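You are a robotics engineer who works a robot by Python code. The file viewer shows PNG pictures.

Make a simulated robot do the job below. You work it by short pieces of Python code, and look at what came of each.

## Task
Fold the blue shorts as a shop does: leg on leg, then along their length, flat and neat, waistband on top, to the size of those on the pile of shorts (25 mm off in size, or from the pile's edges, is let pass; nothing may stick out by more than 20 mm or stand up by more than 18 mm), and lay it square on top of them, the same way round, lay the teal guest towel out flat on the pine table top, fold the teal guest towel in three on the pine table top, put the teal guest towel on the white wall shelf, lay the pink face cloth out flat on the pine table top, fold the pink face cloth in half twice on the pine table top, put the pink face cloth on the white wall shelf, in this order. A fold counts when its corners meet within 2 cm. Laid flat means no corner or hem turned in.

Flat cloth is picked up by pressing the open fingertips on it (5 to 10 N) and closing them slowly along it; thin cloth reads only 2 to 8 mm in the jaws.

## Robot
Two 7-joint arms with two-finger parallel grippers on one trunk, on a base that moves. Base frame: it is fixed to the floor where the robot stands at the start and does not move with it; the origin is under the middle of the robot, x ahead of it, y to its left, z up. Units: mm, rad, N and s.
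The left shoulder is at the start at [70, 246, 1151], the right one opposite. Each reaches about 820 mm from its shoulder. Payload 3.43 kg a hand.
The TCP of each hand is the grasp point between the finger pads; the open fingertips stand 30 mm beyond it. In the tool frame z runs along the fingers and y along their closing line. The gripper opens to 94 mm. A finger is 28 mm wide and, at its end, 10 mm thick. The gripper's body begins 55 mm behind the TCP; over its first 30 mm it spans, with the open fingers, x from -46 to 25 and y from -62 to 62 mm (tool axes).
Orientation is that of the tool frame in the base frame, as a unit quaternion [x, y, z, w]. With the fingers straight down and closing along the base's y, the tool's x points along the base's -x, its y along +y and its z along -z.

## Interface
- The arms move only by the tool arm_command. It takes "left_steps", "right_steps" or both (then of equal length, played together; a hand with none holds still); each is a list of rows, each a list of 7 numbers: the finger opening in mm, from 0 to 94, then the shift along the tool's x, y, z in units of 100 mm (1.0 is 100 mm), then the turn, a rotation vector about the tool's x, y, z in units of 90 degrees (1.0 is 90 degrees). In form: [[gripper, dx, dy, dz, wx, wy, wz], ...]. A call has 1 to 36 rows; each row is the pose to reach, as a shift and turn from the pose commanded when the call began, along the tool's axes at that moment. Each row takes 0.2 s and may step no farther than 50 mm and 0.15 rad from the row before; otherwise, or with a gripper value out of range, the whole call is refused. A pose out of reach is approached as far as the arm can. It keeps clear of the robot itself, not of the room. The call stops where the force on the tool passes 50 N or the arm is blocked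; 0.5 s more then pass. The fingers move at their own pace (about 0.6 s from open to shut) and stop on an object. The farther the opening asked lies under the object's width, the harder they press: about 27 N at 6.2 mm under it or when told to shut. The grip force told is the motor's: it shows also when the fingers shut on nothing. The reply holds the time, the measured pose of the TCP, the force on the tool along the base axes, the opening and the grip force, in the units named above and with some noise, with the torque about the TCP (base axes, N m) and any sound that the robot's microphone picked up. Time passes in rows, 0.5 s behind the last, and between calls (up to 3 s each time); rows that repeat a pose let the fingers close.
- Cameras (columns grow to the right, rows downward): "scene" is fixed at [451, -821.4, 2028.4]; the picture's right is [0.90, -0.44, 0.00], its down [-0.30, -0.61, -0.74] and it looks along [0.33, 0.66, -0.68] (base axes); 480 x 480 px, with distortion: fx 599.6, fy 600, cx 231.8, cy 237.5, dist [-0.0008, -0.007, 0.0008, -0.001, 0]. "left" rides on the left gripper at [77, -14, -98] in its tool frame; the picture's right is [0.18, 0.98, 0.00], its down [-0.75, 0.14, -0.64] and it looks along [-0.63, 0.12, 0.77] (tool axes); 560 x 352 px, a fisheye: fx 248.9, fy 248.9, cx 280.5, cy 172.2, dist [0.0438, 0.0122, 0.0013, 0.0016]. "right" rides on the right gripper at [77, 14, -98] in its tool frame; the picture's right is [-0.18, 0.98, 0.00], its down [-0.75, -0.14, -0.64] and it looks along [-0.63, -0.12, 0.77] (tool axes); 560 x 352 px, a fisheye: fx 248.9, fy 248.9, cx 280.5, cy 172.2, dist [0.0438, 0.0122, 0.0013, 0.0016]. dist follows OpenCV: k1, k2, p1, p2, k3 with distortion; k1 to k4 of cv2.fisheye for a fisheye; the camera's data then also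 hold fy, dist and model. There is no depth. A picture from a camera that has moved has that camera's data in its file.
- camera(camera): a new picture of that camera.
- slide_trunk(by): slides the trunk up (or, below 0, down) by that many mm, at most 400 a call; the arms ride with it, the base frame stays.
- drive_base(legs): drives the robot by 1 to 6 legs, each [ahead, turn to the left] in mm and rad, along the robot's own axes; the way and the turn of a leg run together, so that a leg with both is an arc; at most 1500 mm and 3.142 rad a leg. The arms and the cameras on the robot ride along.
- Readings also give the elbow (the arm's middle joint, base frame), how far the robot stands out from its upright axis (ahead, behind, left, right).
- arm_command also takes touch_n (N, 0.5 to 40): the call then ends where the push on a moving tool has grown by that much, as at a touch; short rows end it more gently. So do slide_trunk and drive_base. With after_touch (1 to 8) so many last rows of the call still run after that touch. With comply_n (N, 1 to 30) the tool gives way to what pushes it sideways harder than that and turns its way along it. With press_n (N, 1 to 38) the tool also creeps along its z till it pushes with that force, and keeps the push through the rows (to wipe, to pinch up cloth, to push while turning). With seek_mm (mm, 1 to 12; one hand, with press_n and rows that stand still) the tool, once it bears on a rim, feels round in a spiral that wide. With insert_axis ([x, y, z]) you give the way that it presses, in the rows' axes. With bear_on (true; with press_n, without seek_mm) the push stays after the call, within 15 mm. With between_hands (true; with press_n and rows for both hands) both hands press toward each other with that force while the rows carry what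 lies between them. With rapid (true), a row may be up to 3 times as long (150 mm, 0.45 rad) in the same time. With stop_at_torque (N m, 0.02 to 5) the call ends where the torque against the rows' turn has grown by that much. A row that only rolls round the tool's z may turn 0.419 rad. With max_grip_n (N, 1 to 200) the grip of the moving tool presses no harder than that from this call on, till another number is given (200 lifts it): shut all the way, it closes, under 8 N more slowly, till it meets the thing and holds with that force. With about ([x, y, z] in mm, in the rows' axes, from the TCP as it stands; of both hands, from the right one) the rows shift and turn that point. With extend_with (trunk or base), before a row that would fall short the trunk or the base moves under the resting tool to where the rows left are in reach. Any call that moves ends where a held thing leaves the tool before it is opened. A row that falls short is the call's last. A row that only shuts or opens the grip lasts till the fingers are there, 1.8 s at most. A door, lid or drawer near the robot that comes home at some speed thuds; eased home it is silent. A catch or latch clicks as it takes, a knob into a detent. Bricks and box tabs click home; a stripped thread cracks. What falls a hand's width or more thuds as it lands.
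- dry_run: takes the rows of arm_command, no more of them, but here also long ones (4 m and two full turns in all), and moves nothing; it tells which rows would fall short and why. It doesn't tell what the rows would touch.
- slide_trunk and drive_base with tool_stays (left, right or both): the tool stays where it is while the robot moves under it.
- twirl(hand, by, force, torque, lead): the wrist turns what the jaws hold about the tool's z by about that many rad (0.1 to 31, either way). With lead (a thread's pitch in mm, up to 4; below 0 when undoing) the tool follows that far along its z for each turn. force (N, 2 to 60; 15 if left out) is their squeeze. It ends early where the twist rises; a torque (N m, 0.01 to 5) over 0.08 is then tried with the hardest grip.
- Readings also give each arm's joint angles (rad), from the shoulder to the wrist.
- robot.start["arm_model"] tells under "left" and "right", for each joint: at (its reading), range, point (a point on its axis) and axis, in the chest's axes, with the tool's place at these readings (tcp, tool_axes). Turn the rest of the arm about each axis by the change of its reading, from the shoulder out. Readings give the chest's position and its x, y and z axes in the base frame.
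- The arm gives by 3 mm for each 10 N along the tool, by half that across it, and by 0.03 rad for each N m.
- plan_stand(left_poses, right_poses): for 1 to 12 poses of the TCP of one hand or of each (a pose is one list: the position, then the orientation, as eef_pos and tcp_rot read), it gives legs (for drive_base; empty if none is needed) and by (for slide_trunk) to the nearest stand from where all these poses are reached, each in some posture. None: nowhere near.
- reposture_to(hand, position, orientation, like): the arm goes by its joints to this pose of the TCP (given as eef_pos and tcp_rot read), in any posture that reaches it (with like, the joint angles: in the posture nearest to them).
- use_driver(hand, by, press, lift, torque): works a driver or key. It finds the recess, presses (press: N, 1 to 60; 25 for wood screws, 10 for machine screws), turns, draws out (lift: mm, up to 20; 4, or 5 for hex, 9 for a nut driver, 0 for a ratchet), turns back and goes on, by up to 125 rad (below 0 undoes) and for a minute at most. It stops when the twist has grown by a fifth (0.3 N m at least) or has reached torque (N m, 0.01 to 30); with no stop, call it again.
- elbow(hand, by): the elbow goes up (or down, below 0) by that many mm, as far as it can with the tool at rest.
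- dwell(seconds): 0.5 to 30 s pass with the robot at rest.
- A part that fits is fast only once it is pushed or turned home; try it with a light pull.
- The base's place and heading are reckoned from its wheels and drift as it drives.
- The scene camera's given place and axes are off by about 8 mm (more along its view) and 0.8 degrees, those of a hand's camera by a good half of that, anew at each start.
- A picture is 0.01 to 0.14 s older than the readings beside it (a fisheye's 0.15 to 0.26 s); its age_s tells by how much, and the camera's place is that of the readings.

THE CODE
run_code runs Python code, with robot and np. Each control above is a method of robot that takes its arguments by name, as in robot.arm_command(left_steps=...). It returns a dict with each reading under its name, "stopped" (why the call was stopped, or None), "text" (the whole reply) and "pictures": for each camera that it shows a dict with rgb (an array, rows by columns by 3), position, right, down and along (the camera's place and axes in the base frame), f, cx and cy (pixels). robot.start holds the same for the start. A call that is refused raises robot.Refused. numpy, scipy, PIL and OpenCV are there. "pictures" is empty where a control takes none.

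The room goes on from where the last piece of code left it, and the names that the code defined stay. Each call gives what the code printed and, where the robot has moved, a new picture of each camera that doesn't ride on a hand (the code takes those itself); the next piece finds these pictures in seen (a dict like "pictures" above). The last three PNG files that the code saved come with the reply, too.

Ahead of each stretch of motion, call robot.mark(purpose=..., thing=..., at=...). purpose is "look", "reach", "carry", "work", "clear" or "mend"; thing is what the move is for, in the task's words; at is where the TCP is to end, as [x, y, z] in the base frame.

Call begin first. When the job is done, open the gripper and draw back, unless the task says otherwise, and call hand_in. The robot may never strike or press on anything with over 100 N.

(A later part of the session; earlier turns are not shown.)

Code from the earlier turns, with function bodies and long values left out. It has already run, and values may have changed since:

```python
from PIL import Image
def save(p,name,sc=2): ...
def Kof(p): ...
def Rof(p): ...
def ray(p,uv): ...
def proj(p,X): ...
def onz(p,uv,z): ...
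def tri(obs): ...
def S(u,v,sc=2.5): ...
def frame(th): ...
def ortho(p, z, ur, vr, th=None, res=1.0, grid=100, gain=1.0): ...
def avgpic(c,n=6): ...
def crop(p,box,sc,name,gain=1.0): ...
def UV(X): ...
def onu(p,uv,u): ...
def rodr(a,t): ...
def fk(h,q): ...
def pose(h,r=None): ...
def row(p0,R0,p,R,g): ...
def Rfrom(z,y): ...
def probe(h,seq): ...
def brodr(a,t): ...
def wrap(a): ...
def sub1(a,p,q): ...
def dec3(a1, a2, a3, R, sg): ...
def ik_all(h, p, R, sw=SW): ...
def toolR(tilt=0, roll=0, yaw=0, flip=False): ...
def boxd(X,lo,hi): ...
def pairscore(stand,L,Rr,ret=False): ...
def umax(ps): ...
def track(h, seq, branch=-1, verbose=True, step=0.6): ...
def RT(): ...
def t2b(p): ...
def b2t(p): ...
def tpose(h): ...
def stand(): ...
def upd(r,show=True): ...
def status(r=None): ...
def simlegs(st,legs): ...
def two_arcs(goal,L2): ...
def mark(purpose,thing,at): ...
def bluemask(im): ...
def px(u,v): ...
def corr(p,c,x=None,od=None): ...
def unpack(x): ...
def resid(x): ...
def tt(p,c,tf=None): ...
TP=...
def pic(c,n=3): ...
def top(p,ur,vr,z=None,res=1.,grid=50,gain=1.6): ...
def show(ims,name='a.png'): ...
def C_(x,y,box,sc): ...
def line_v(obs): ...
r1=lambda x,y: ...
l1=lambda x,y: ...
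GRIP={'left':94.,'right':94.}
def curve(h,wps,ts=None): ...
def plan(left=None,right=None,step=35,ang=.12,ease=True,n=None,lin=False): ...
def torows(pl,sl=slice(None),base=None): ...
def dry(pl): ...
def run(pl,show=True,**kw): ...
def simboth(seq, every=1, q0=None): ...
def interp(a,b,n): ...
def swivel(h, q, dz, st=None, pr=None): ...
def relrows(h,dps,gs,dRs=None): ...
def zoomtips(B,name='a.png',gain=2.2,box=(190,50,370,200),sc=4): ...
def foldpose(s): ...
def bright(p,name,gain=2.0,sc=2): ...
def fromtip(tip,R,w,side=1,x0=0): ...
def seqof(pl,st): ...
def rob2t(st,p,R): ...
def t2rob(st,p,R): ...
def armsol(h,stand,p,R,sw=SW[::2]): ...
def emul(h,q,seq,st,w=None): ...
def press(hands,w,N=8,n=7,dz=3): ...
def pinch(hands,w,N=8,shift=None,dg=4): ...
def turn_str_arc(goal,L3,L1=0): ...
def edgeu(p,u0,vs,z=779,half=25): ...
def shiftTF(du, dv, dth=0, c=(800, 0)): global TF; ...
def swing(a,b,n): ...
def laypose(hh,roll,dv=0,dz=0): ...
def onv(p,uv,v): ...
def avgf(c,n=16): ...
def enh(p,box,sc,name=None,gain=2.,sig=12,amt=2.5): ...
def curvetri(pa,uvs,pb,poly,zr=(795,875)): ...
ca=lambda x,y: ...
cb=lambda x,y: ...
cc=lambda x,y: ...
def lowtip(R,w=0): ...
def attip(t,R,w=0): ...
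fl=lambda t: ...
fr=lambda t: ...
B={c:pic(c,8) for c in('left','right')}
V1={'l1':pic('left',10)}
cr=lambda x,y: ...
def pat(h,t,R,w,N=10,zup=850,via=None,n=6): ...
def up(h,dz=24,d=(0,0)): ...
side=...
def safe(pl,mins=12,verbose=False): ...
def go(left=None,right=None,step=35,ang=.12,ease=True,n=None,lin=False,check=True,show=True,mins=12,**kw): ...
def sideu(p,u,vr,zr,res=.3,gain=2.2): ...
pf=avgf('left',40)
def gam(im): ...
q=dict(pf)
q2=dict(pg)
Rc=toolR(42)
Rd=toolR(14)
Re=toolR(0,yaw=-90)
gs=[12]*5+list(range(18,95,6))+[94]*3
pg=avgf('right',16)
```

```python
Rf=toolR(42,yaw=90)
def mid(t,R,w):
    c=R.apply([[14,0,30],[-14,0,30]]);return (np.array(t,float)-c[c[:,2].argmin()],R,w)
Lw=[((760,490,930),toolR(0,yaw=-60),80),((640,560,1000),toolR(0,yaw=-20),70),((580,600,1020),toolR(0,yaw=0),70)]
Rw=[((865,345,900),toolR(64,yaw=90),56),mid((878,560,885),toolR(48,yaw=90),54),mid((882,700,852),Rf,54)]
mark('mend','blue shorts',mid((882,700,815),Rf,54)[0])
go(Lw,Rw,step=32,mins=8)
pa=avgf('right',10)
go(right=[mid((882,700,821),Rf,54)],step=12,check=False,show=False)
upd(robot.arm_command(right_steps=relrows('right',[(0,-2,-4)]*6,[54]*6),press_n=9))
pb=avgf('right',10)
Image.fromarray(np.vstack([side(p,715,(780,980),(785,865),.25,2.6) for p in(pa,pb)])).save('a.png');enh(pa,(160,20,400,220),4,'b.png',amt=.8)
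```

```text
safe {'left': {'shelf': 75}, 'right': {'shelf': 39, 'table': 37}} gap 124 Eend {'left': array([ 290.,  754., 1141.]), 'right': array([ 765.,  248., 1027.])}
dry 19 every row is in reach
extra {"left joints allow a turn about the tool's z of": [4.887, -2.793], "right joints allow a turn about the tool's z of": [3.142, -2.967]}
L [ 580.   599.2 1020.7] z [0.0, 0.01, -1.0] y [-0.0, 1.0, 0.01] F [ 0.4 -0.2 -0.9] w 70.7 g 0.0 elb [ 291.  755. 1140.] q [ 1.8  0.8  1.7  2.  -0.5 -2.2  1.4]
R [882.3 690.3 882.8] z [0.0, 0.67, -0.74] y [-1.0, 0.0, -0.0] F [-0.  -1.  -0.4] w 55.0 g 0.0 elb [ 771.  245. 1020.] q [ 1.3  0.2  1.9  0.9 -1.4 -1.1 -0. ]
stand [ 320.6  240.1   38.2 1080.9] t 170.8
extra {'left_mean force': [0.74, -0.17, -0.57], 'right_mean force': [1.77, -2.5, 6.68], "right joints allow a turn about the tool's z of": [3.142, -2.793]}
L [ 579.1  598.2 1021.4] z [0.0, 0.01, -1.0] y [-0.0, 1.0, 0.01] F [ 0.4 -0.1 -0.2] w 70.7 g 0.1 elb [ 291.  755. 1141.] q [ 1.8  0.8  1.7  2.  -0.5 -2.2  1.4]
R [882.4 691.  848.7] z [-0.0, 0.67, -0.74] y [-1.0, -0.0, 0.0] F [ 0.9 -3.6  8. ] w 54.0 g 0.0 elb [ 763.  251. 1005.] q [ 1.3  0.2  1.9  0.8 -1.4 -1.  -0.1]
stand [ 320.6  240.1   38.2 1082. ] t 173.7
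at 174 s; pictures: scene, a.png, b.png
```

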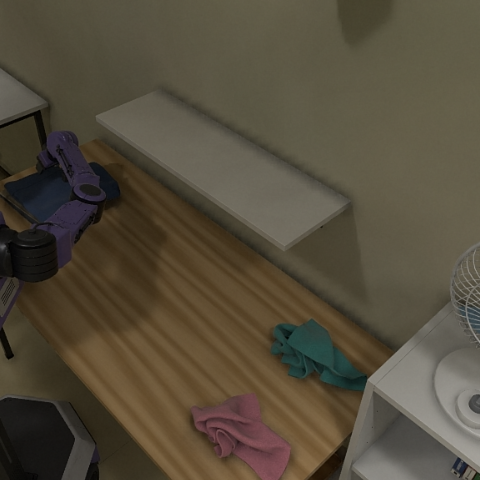

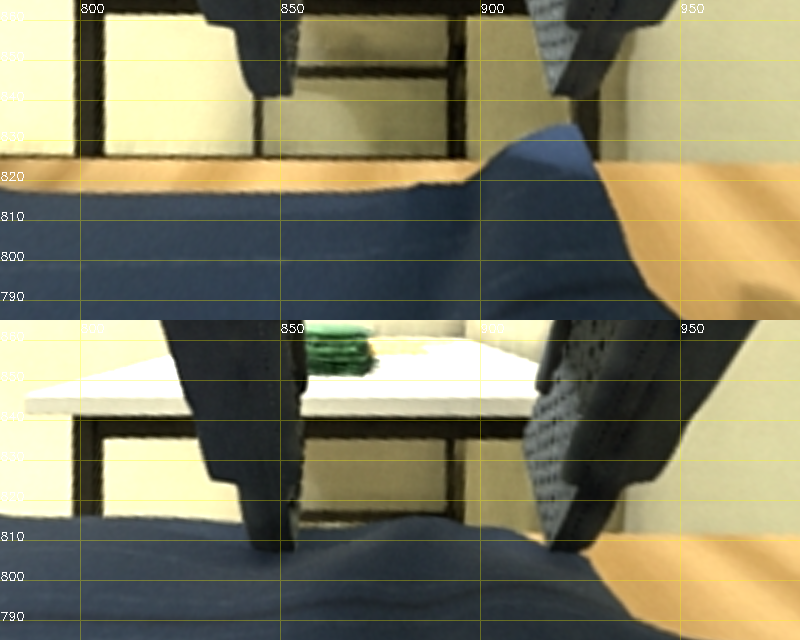

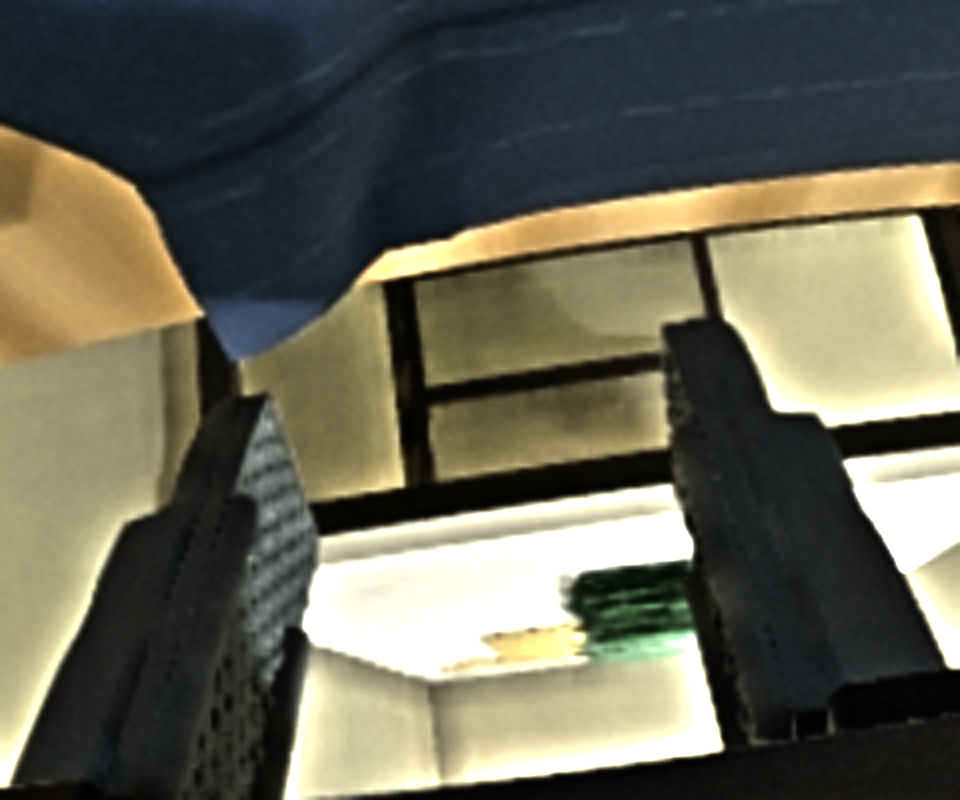

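```python
gs=[50,50,46,46,46,46]
upd(robot.arm_command(right_steps=relrows('right',[(-(54-g)/2,0,0) for g in gs],gs),press_n=9),False);GRIP['right']=46
pc_=avgf('right',6)
go(right=[up('right',36,(0,-4))],step=12,check=False)
pd_=avgf('right',10)
Image.fromarray(np.vstack([side(p,715,(780,980),(785,865),.25,2.6) for p in(pc_,pd_)])).save('a.png')
```

```text
extra {"right joints allow a turn about the tool's z of": [2.967, -2.967]}
L [ 579.9  599.3 1021.1] z [0.0, 0.01, -1.0] y [-0.0, 1.0, 0.01] F [ 0.5 -0.9 -0.6] w 70.7 g 0.1 elb [ 291.  755. 1141.] q [ 1.8  0.8  1.7  2.  -0.5 -2.2  1.4]
R [877.8 689.8 879.2] z [-0.0, 0.67, -0.75] y [-1.0, -0.0, -0.0] F [ 0.  -0.9 -1.1] w 45.2 g 0.0 elb [ 772.  244. 1021.] q [ 1.3  0.2  1.9  0.9 -1.4 -1.  -0. ]
stand [ 320.6  240.1   38.2 1081.9] t 176.5
at 176 s; pictures: scene, a.png
```

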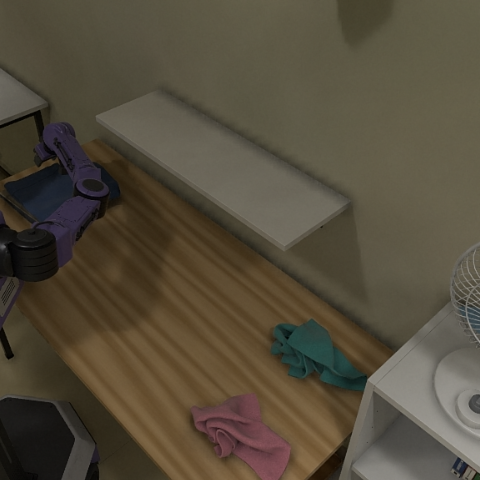

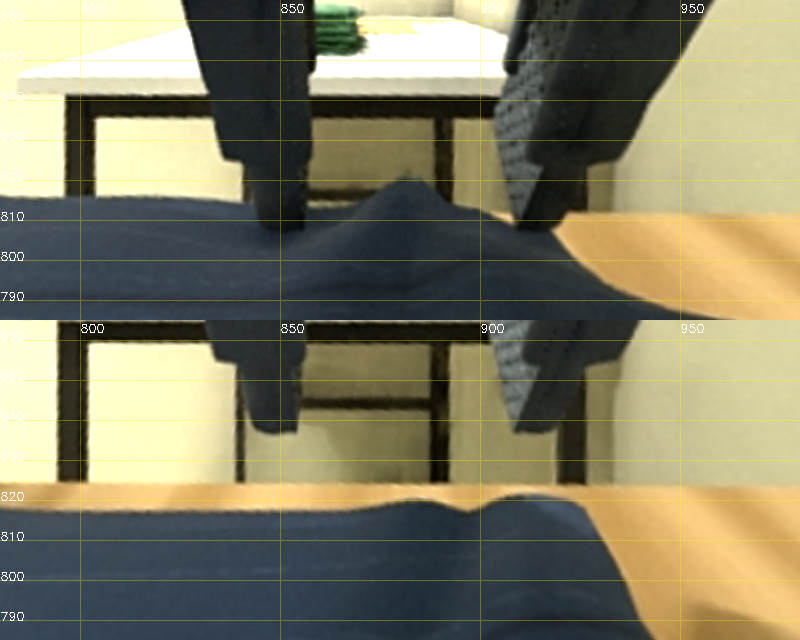

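```python
b=onu(TP['S'],[S(1128,757)],1143)[0];print('case back top',b,'front',onz(TP['S'],[S(922,945)],b[2]))
mark('clear','blue shorts',(740,330,1010))
go(right=[((850,600,930),toolR(32,yaw=90),60),((790,470,1020),toolR(10,yaw=90),94)],step=32)
V2={'r':pic('right',10),'l':pic('left',10),'s':pic('scene',6)}
show([top(V2['r'],(660,1080),(400,800),z=820,res=.6,gain=2.2,grid=20),top(V2['l'],(660,1080),(400,800),z=820,res=.6,gain=2.2,grid=20)])
bright(V2['r'],'r.png')
```

```text
case back top [1374.8 -554.8  788.6] front [[1013.7 -545.8  788.6]]
safe {'right': {'shelf': 47}} gap 156 Eend {'right': array([ 813.,  110., 1134.])}
dry 11 every row is in reach
extra {"right joints allow a turn about the tool's z of": [3.491, -4.363]}
L [ 579.8  599.2 1020.8] z [0.0, 0.01, -1.0] y [-0.0, 1.0, 0.01] F [ 0.2 -0.5 -0.7] w 70.7 g 0.1 elb [ 291.  755. 1141.] q [ 1.8  0.8  1.7  2.  -0.5 -2.2  1.4]
R [ 789.7  470.5 1019.8] z [-0.0, 0.18, -0.98] y [-1.0, 0.01, 0.0] F [ 0.7  0.4 -0.3] w 93.0 g 0.0 elb [ 818.  111. 1131.] q [ 1.8  0.7  1.7  1.7 -0.8 -2.   0.8]
stand [ 320.6  240.1   38.2 1081.8] t 179.2
at 179 s; pictures: scene, a.png, r.png
```

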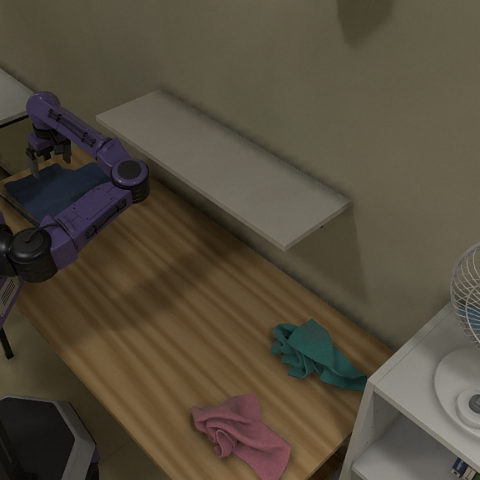

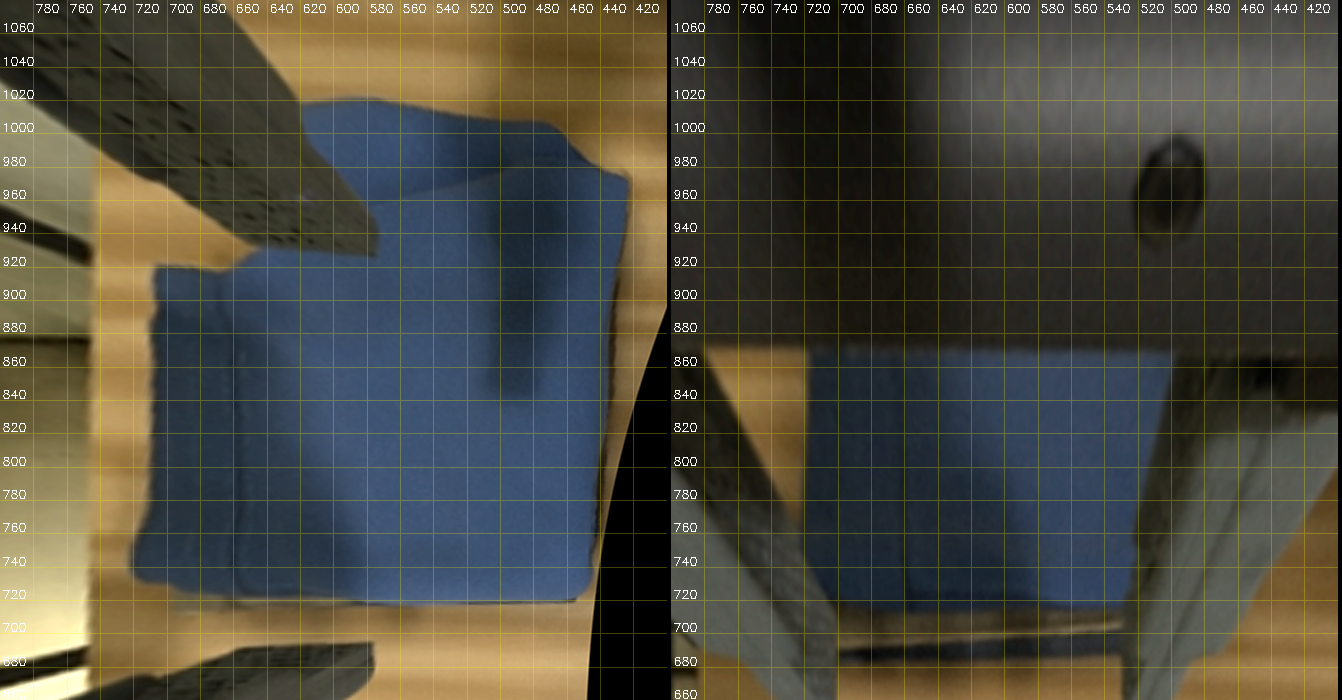

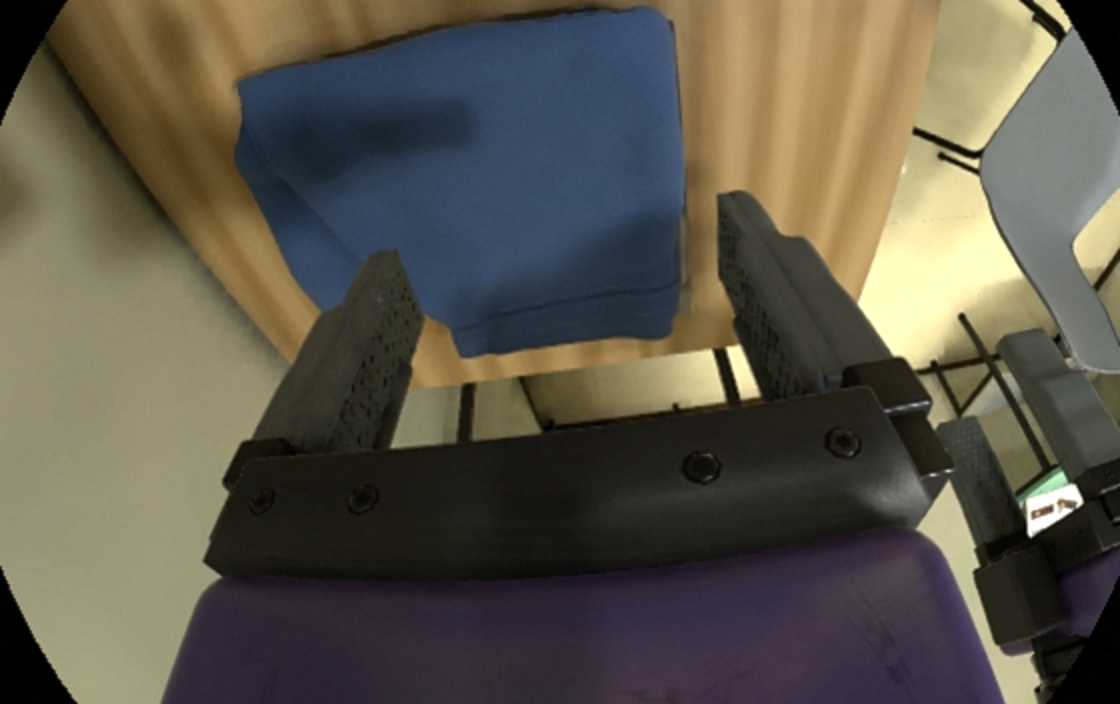

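```python
Rg=toolR(40,yaw=78)
Lw=[((610,500,985),toolR(15),80),((640,440,935),toolR(38),94)]
Rw=[((900,540,950),toolR(28,yaw=84),70),mid((1000,600,870),Rg,50)]
mark('mend','blue shorts',mid((1000,605,812),Rg,50)[0])
go(Lw,Rw,step=30,mins=8)
B={c:pic(c,8) for c in('left','right')};bright(B['left'],'l.png');bright(B['right'],'r.png')
show([top(B['left'],(680,1060),(380,600),z=815,res=.6,gain=2.2,grid=20),top(B['right'],(880,1080),(480,720),z=815,res=.4,gain=2.2,grid=20)])
```

```text
safe {'left': {}, 'right': {'shelf': -8}} gap 156 Eend {'left': array([ 360.,  732., 1052.]), 'right': array([ 798.,  186., 1032.])}
Traceback (most recent call last):
  File "code73", line 6, in <module>
    go(Lw,Rw,step=30,mins=8)
    ~~^^^^^^^^^^^^^^^^^^^^^^
  File "code66", line 23, in go
    if not safe(pl,mins): raise RuntimeError('too near')
                          ^^^^^^^^^^^^^^^^^^^^^^^^^^^^^^
RuntimeError: too near
at 179 s; pictures: none, as the robot has not moved
```

```python
Lw=[((595,550,1000),toolR(8),80),((615,490,975),toolR(20),88),((640,440,935),toolR(38),94)]
Rw=[((830,560,930),toolR(30,yaw=88),70),((905,590,895),toolR(40,yaw=84),60),mid((1000,600,852),Rg,50)]
go(Lw,Rw,step=30,mins=8)
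B={c:pic(c,8) for c in('left','right')};bright(B['left'],'l.png');bright(B['right'],'r.png')
show([top(B['left'],(680,1060),(380,600),z=815,res=.6,gain=2.2,grid=20),top(B['right'],(880,1080),(480,720),z=815,res=.4,gain=2.2,grid=20)])
```

```text
safe {'left': {}, 'right': {'shelf': 40}} gap 144 Eend {'left': array([ 360.,  732., 1051.]), 'right': array([ 796.,  187., 1023.])}
dry 13 every row is in reach
extra {"left joints allow a turn about the tool's z of": [4.712, -1.396], "right joints allow a turn about the tool's z of": [2.967, -2.967]}
L [639.4 439.7 935.5] z [0.61, -0.01, -0.79] y [0.01, 1.0, -0.0] F [-0.5 -1.  -0.4] w 93.7 g 0.0 elb [ 362.  733. 1052.] q [ 1.4  0.5  1.7  2.3 -1.7 -1.7  1.7]
R [998.1 591.2 884.2] z [0.14, 0.63, -0.77] y [-0.98, 0.21, -0.0] F [ 0.4 -1.3 -0.9] w 48.9 g 0.0 elb [ 802.  183. 1024.] q [ 1.3  0.4  1.9  0.9 -1.4 -1.1  0. ]
stand [ 320.6  240.1   38.2 1082.6] t 182.5
at 183 s; pictures: scene, l.png, r.png, a.png
```

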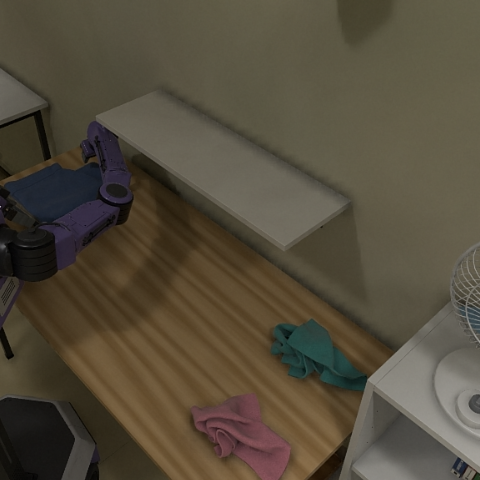

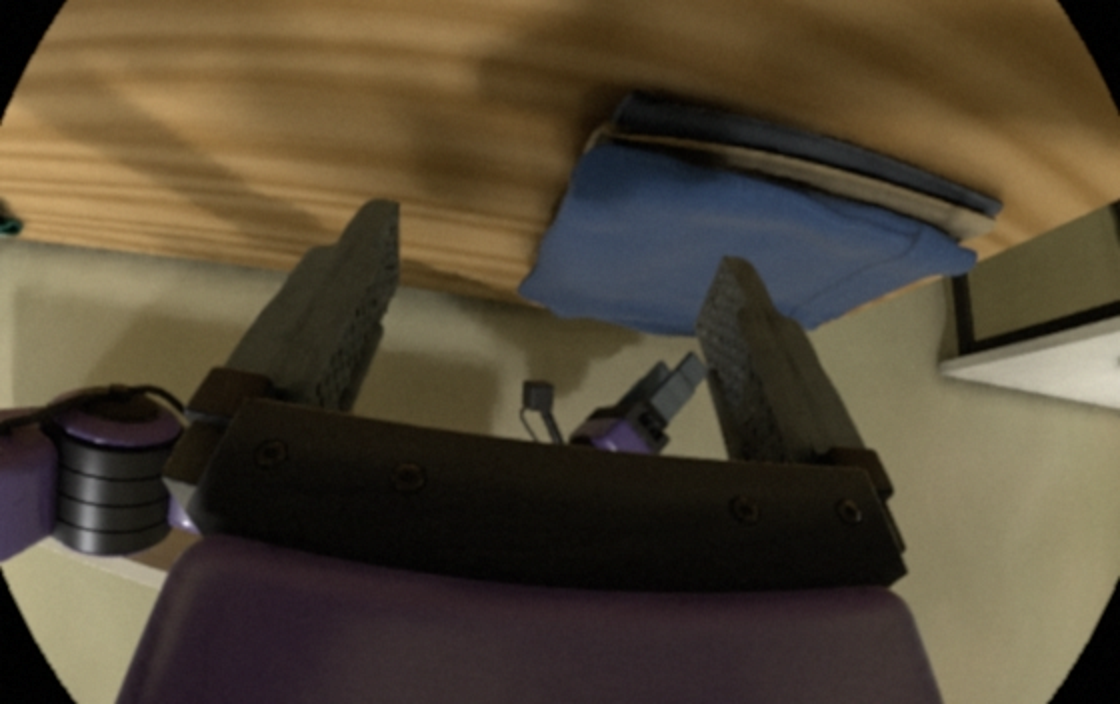

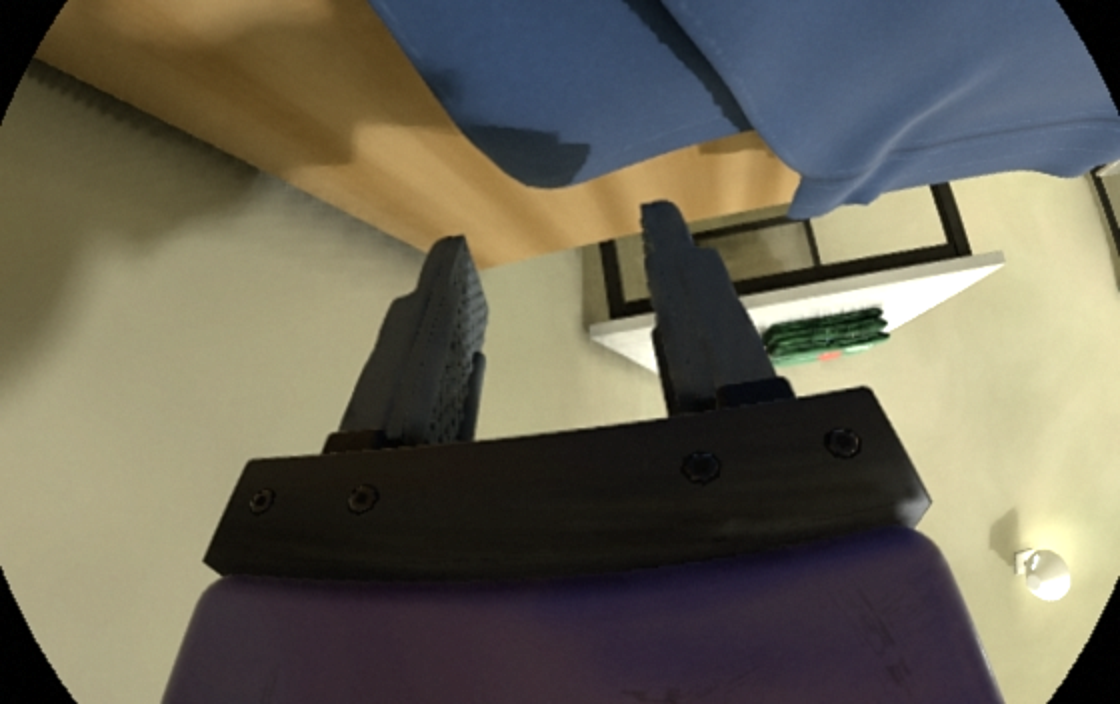

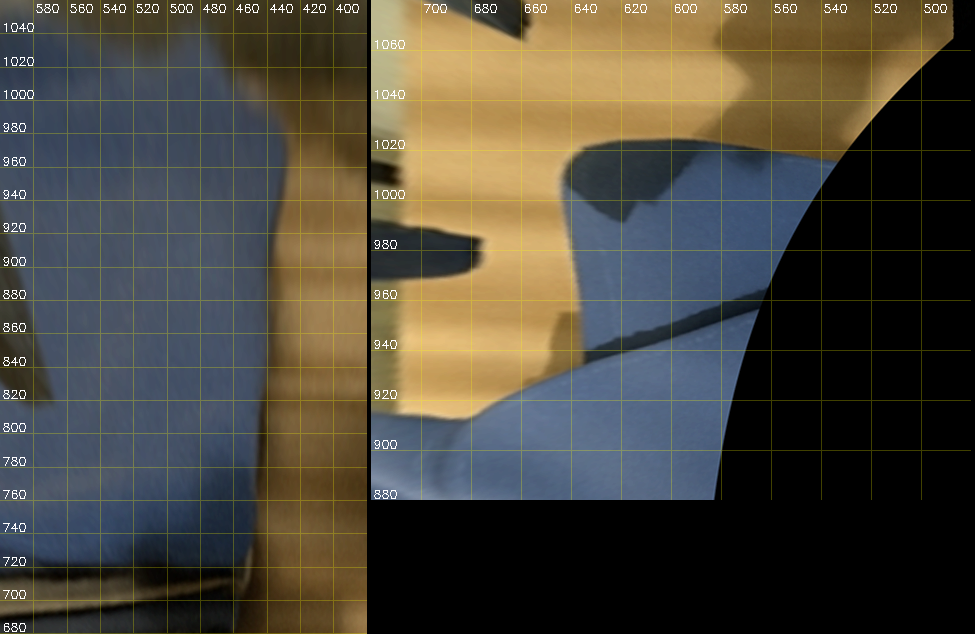

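```python
Rg=toolR(40,yaw=78,roll=4)
go(right=[mid((1003,606,819),Rg,48)],step=14,check=False,show=False)
upd(robot.arm_command(right_steps=relrows('right',[(0,-2,-3)]*6,[48]*6),press_n=8))
pinch(['right'],48,8,shift={'right':(-17,4,0)})
B={c:pic(c,6) for c in('left','right')};enh(B['right'],(140,0,440,220),4,'b.png',amt=.8)
show([top(B['left'],(680,1060),(380,600),z=815,res=.6,gain=2.2,grid=20)])
```

```text
extra {'left_mean force': [-0.08, -1.44, -0.44], 'right_mean force': [1.23, -2.36, 2.95], "right joints allow a turn about the tool's z of": [3.142, -2.793]}
L [638.9 439.  935.9] z [0.61, -0.01, -0.79] y [0.01, 1.0, -0.0] F [-0.4 -1.1 -0.4] w 93.7 g 0.0 elb [ 362.  734. 1052.] q [ 1.4  0.5  1.7  2.3 -1.7 -1.7  1.7]
R [1003.3  599.3  844.2] z [0.08, 0.64, -0.77] y [-0.98, 0.2, 0.07] F [ 0.3 -3.8  5.3] w 48.9 g 0.0 elb [ 788.  210. 1013.] q [ 1.3  0.3  1.9  0.7 -1.3 -1.1 -0.2]
stand [ 320.6  240.1   38.2 1082.6] t 185.2
extra {'left_mean force': [-0.03, -1.21, -0.56], 'right_mean force': [5.65, -0.61, 9.2], "right joints allow a turn about the tool's z of": [3.142, -2.793]}
L [638.9 439.  936. ] z [0.61, -0.0, -0.79] y [0.01, 1.0, -0.0] F [-0.3 -1.5 -0.6] w 93.7 g 0.1 elb [ 362.  734. 1052.] q [ 1.4  0.5  1.7  2.3 -1.7 -1.7  1.7]
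R [988.6 604.7 845.5] z [0.08, 0.65, -0.76] y [-0.98, 0.2, 0.07] F [ 5.  -1.4  8.6] w 10.4 g 26.2 elb [ 792.  201. 1011.] q [ 1.3  0.4  1.9  0.8 -1.3 -1.  -0.1]
stand [ 320.6  240.1   38.2 1082.6] t 188.2
at 188 s; pictures: scene, b.png, a.png
```

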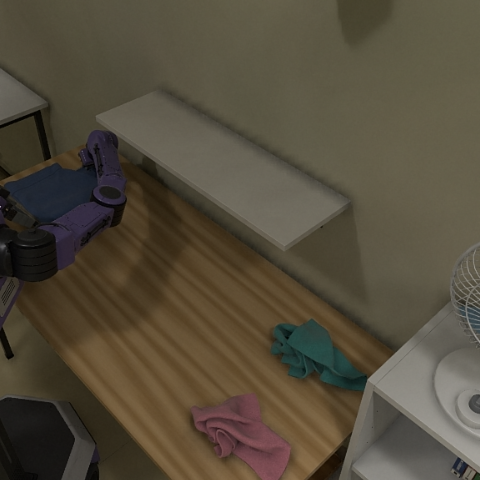

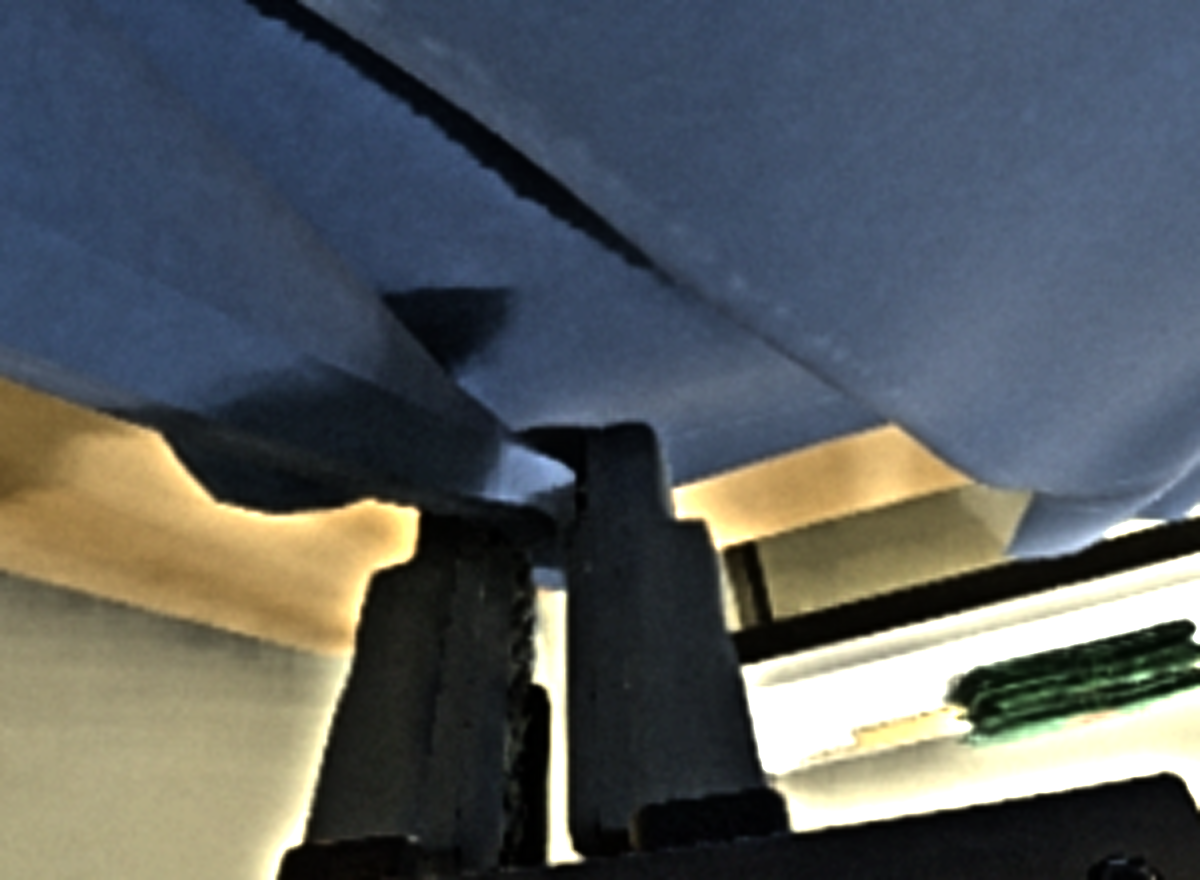

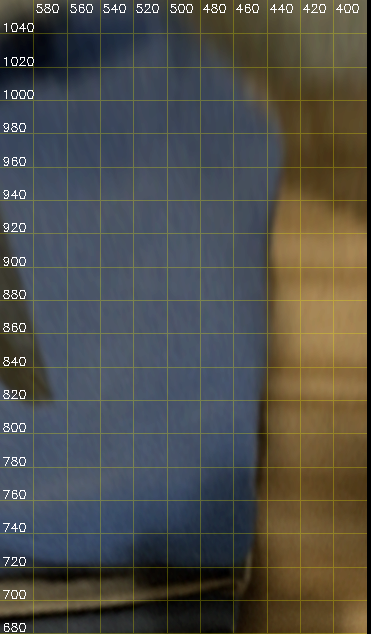

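```python
pR,RR=tpose('right');mark('mend','blue shorts',pR+[-3,32,6])
go(right=[(pR+[0,2,6],RR,0),(pR+[-2,20,7],RR,0)],step=5,check=False)
B={c:pic(c,6) for c in('left','right')};enh(B['right'],(100,0,560,220),3,'b.png',amt=.8);sp=pic('scene',4)
show([top(B['left'],(680,1060),(380,600),z=815,res=.6,gain=2.2,grid=20),top(sp,(680,1060),(400,780),z=820,res=.6,gain=2.2,grid=20)])
```

```text
extra {"right joints allow a turn about the tool's z of": [3.142, -2.793]}
L [639.3 439.5 935.8] z [0.61, -0.0, -0.79] y [0.01, 1.0, -0.0] F [-0.3 -1.2 -0.4] w 93.7 g 0.0 elb [ 362.  734. 1052.] q [ 1.4  0.5  1.7  2.3 -1.7 -1.7  1.7]
R [985.6 625.3 846.6] z [0.08, 0.64, -0.76] y [-0.98, 0.2, 0.07] F [-0.2 -2.4  0.7] w 9.1 g 22.9 elb [ 780.  229. 1018.] q [ 1.3  0.3  1.9  0.7 -1.3 -1.  -0.1]
stand [ 320.6  240.1   38.2 1082.6] t 190.6
at 191 s; pictures: scene, b.png, a.png
```

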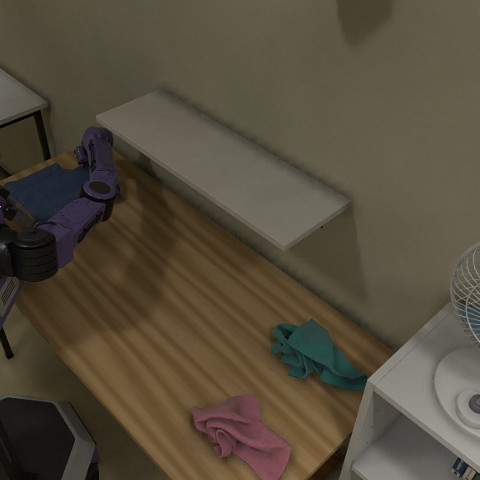

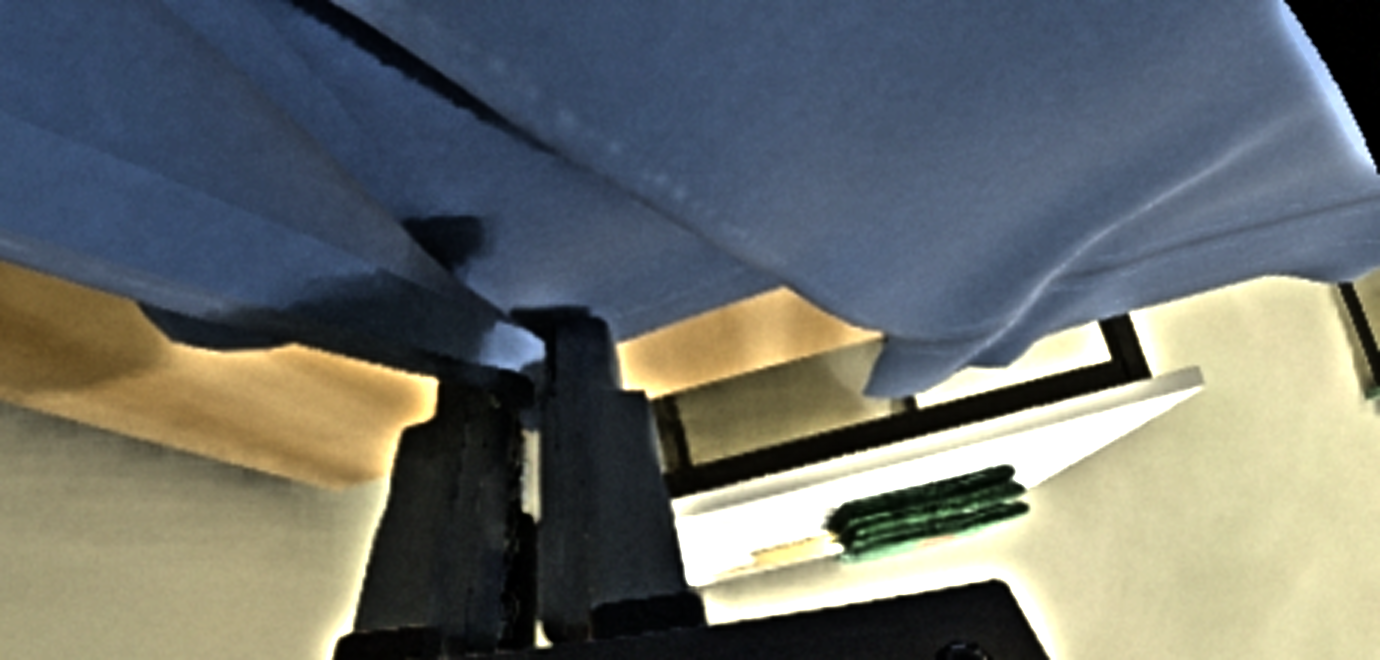

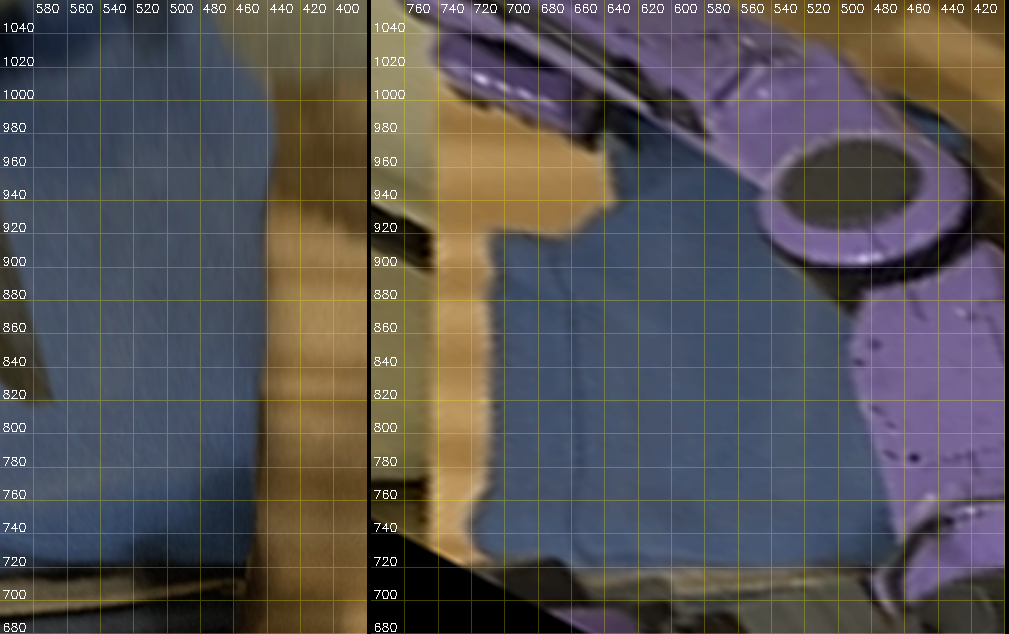

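```python
pr=avgf('right',16);q=dict(pr);q['rgb']=(255*(pr['rgb']/255.)**.6).astype(np.float32)
enh(q,(100,40,330,160),6,'b.png',gain=1.5,amt=1)
print(onz(pr,[C_(140,305,(100,0),3),C_(165,338,(100,0),3),C_(225,350,(100,0),3),C_(295,345,(100,0),3)],811))
print(onz(pr,[C_(620,343,(100,0),3),C_(790,288,(100,0),3)],817))
show([top(q,(900,1060),(540,720),z=812,res=.3,gain=1.5,grid=20)])
```

```text
[[1029.6  579.   811. ]
 [1034.9  589.5  811. ]
 [1031.3  600.6  811. ]
 [1021.7  608.6  811. ]]
[[970.6 640.7 817. ]
 [936.9 638.2 817. ]]
at 191 s; pictures: b.png, a.png
```

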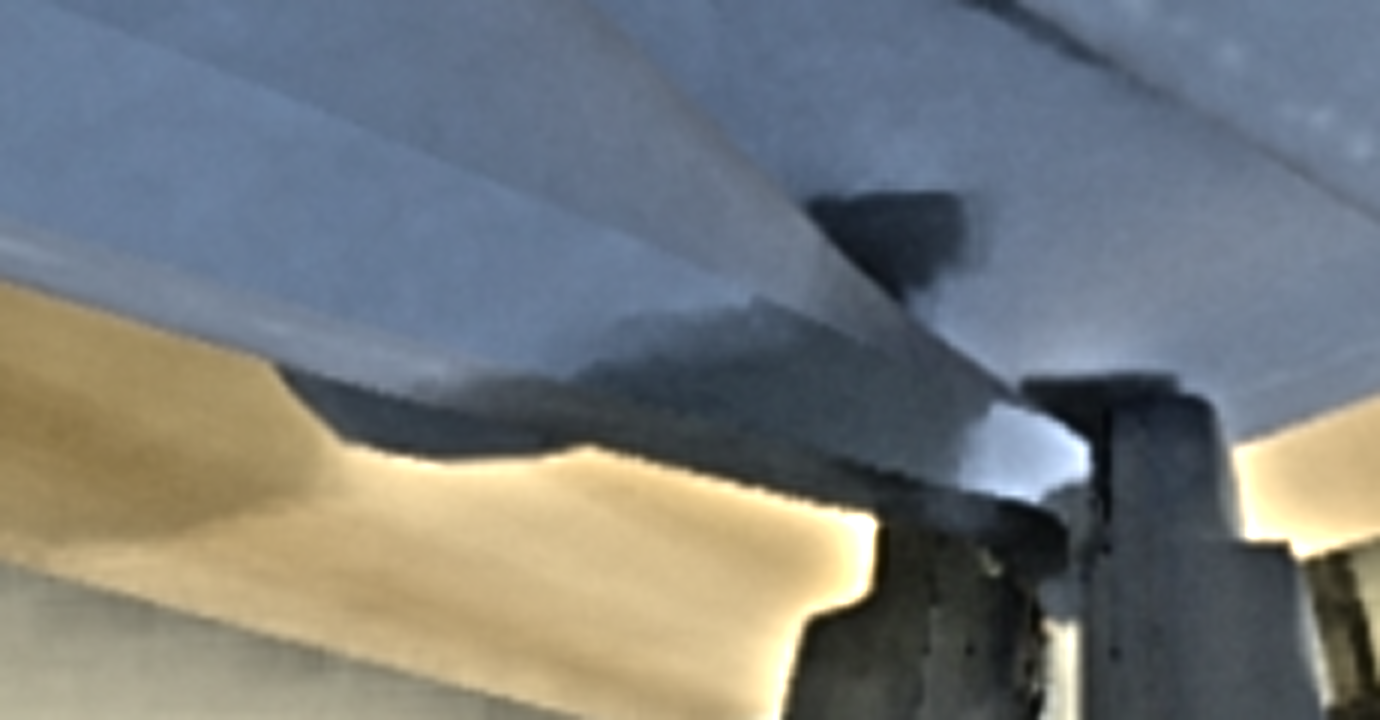

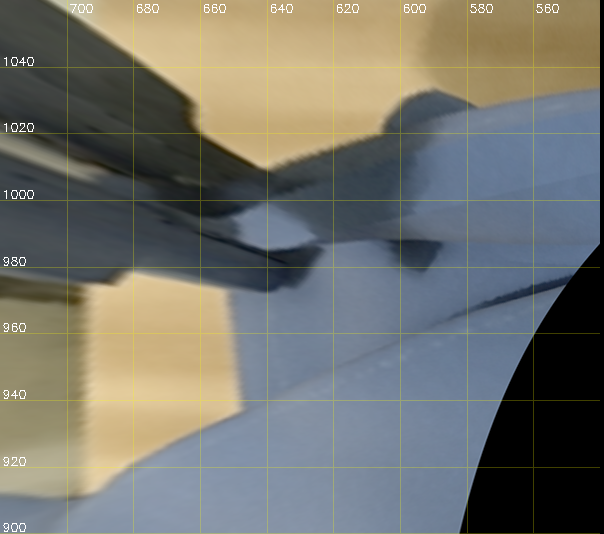

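```python
pe=dict(pr);pe['position']=pr['position']+np.array([988.6-985.6,604.7-625.3,845.5-846.6])
print(onz(pe,[C_(*p,(140,0),4) for p in[(160,432),(215,500),(290,512),(370,498)]],811))
print('hem x seam before',onz(pe,[C_(893,425,(140,0),4)],817),'now',onz(pr,[C_(790,288,(100,0),3)],817))
print('waist corner before',onz(pe,[C_(1008,555,(140,0),4)],821),'now',onz(pr,[C_(866,395,(100,0),3)],821))
pl2=avgf('left',16);show([top(pl2,(680,1060),(400,560),z=815,res=.4,gain=2.4,grid=10)]);enh(pl2,(230,30,420,190),6,'b.png',amt=1)
```

```text
[[1024.9  573.3  811. ]
 [1032.9  594.2  811. ]
 [1028.   606.2  811. ]
 [1016.9  611.2  811. ]]
hem x seam before [[940.6 629.6 817. ]] now [[936.9 638.2 817. ]]
waist corner before [[915.6 717.4 821. ]] now [[917.5 713.8 821. ]]
at 191 s; pictures: a.png, b.png
```

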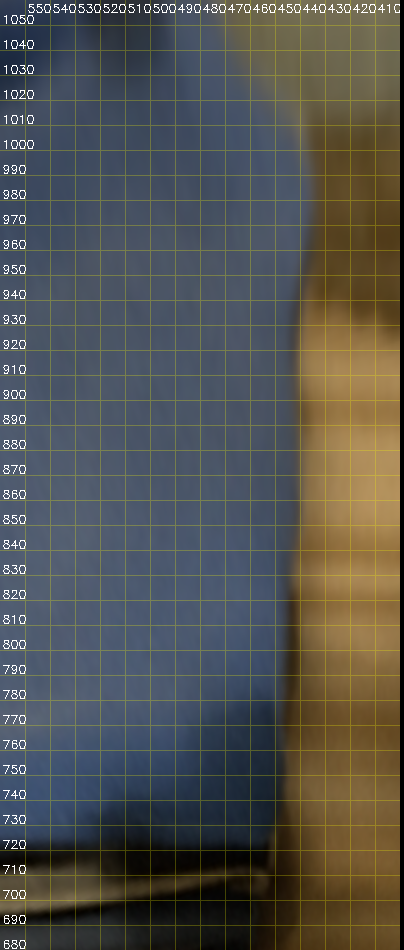

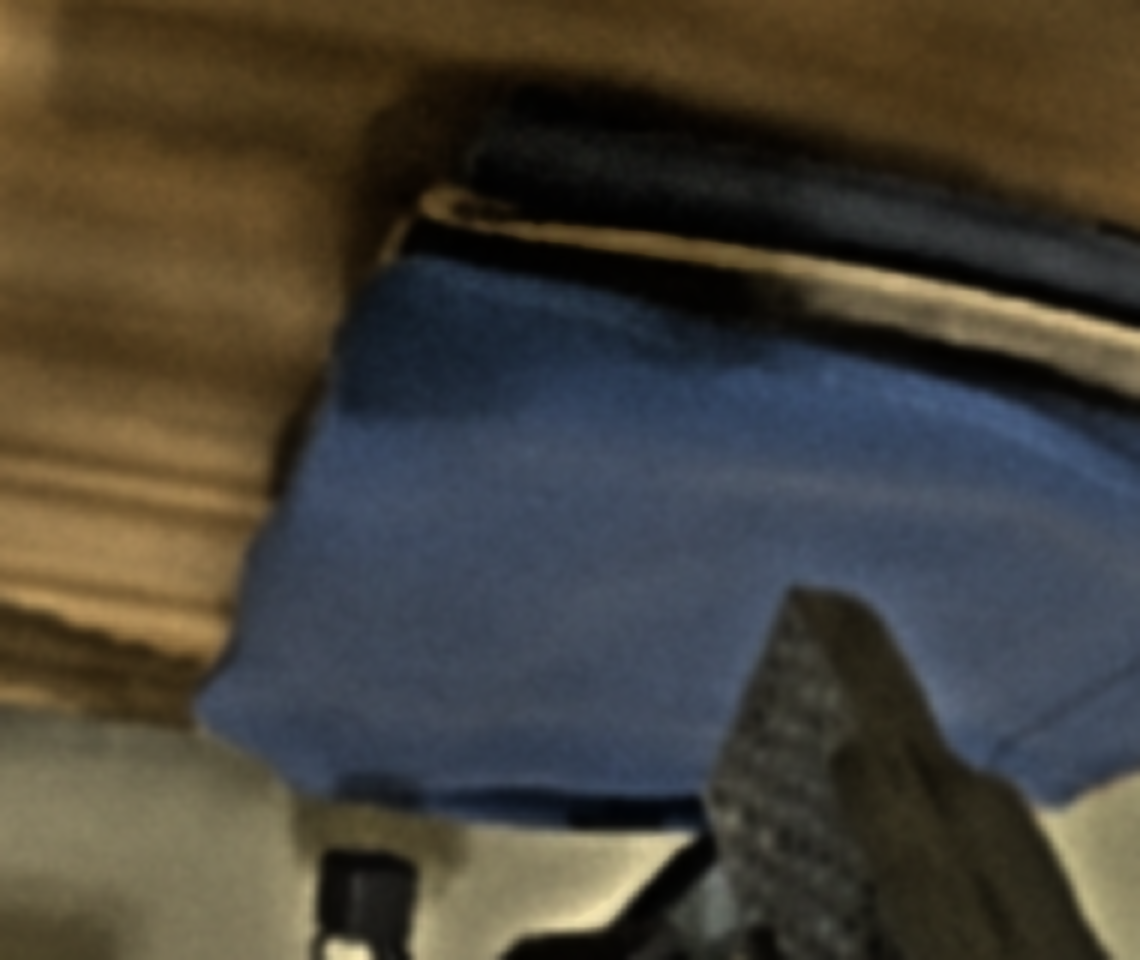

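```python
gs=list(range(14,51,6))+[50]
upd(robot.arm_command(right_steps=relrows('right',[((g-10)/2*.85,-8*(g-10)/40,-2) for g in gs],gs),press_n=3),False);GRIP['right']=50
def clampL(v,z,w,u=786,roll=50,pit=12): return fromtip((u,v,z),toolR(pit,roll=roll),w,-1,0)
def clampR(v,z,w,u=945,roll=55,pit=15): return fromtip((u,v,z),toolR(pit,roll=roll,flip=True),w,1,0)
Lw=[((670,420,925),toolR(28,roll=18),60),clampL(415,850,44),clampL(428,818,44)]
Rw=[up('right',40),((930,460,905),toolR(36,yaw=135),50),clampR(415,800,48)]
Lw=[(None,None,80)]+Lw;Rw=Rw[:2]+[clampR(408,835,48),Rw[2]]
pl=plan(Lw,Rw,step=28);q=simboth(seqof(pl,stand()),4);safe(pl);dry(pl)
print(Lw[-1][0],Rw[-1][0])
```

```text
0 gap 161 | l shelf 306 mg 0.18 err 0 E [ 360.  732. 1052.] | r shelf 63 mg 0.43 err 0 E [ 766.  247. 1027.]
4 gap 173 | l shelf 301 mg 0.21 err 0 E [ 376.  724. 1064.] | r shelf 27 mg 0.51 err 0 E [ 778.  232. 1041.]
8 gap 199 | l shelf 284 mg 0.33 err 0 E [ 414.  697. 1086.] | r shelf 14 mg 0.51 err 0 E [ 808.  138. 1020.]
12 gap 172 | l shelf 263 mg 0.51 err 0 E [ 448.  660. 1106.] | r shelf 5 mg 0.47 err 0 E [ 811.   91. 1016.]
16 gap 143 | l shelf 218 mg 0.28 err 0 E [ 485.  600. 1117.] | r shelf 14 mg 0.35 err 0 E [ 797.   15. 1002.]
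20 gap 73 | l shelf 173 mg 0.02 err 0 E [ 509.  529. 1103.] | r shelf 58 mg 0.26 err 0 E [772. -44. 999.]
24 gap 56 | l shelf 184 mg 0.01 err 23 E [ 500.  519. 1004.] | r shelf 125 mg 0.27 err 0 E [760. -55. 983.]
25 gap 56 | l shelf 187 mg 0.01 err 18 E [ 500.  519. 1003.] | r shelf 130 mg 0.27 err 0 E [760. -53. 981.]
safe {'left': {'table': 62}, 'right': {'shelf': 4, 'table': 34, 'wall': 91}} gap 56 Eend {'left': array([ 500.,  519., 1003.]), 'right': array([760., -53., 981.])}
dry 26 left hand would fall short: row 23, 24, 25, 26 (row 23: joint 2 at its end (1 is at the shoulder); short by 8.0 mm and 0.07 rad; no clear posture reaches the last pose from here; it does with the tool turned by [0.209, -0.087, -0.122] rad about the base axes; with extend_with the robot looks for a place from which the rows are in reach)
[779.8 419.7 853.7] [937.2 405.  836.3]
at 193 s; pictures: scene
```

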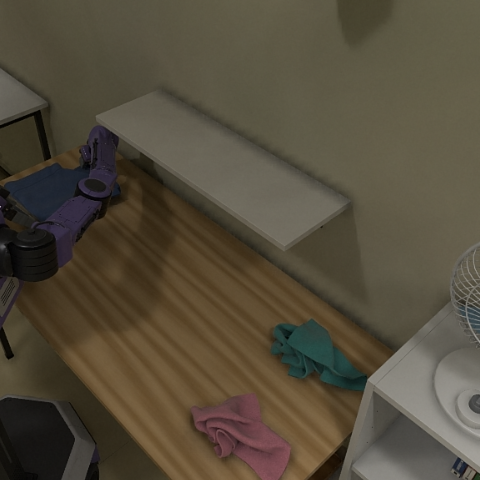

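```python
Rw=[up('right',38),((900,500,885),toolR(46,yaw=112),50),clampR(405,826,48,u=925),clampR(415,800,48)]
for pit,roll in[(12,44),(2,48),(2,44),(6,40),(-5,46)]:
    Lw=[(None,None,80),((670,430,925),toolR(22,roll=18),60),clampL(422,848,44,roll=roll,pit=pit),clampL(434,817,44,roll=roll,pit=pit)]
    pl=plan(Lw,Rw,step=28);print(pit,roll);dry(pl)
safe(pl)
```

```text
12 44
dry 24 every row is in reach
2 48
dry 24 left hand would fall short: row 19, 20, 21, 22, 23, 24 (row 19: joint 2 at its end (1 is at the shoulder); short by 5.0 mm and 0.017 rad; no clear posture reaches the last pose from here; it does with the tool turned by [-0.506, -0.14, -0.017] rad about the base axes; with extend_with the robot looks for a place from which the rows are in reach)
2 44
dry 24 left hand would fall short: row 20, 21, 22, 23, 24 (row 20: joint 2 at its end (1 is at the shoulder); short by 8.0 mm and 0.052 rad; no clear posture reaches the last pose from here; it does with the tool turned by [-0.506, -0.14, -0.017] rad about the base axes; with extend_with the robot looks for a place from which the rows are in reach)
6 40
dry 24 left hand would fall short: row 22 (row 22: the arm would meet the robot's body; short by 11.0 mm and 0.017 rad; no clear posture reaches the last pose from here; it does with the base 100.0 mm ahead and 0.0 to the left and the trunk moved by -150.0; it does with the tool turned by [-0.262, -0.052, -0.017] rad about the base axes; with extend_with the robot looks for a place from which the rows are in reach)
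-5 46
dry 24 left hand would fall short: row 18, 19, 20, 21, 22, 23, 24 (row 18: joint 2 at its end (1 is at the shoulder); short by 7.0 mm and 0.035 rad; no clear posture reaches the last pose from here; it does with the tool turned by [-0.262, -0.384, -0.244] rad about the base axes; with extend_with the robot looks for a place from which the rows are in reach)
safe {'left': {'table': 69}, 'right': {'shelf': 37, 'table': 34}} gap 35 Eend {'left': array([ 503.,  522., 1018.]), 'right': array([ 767.,  -53., 1000.])}
at 193 s; pictures: scene
```

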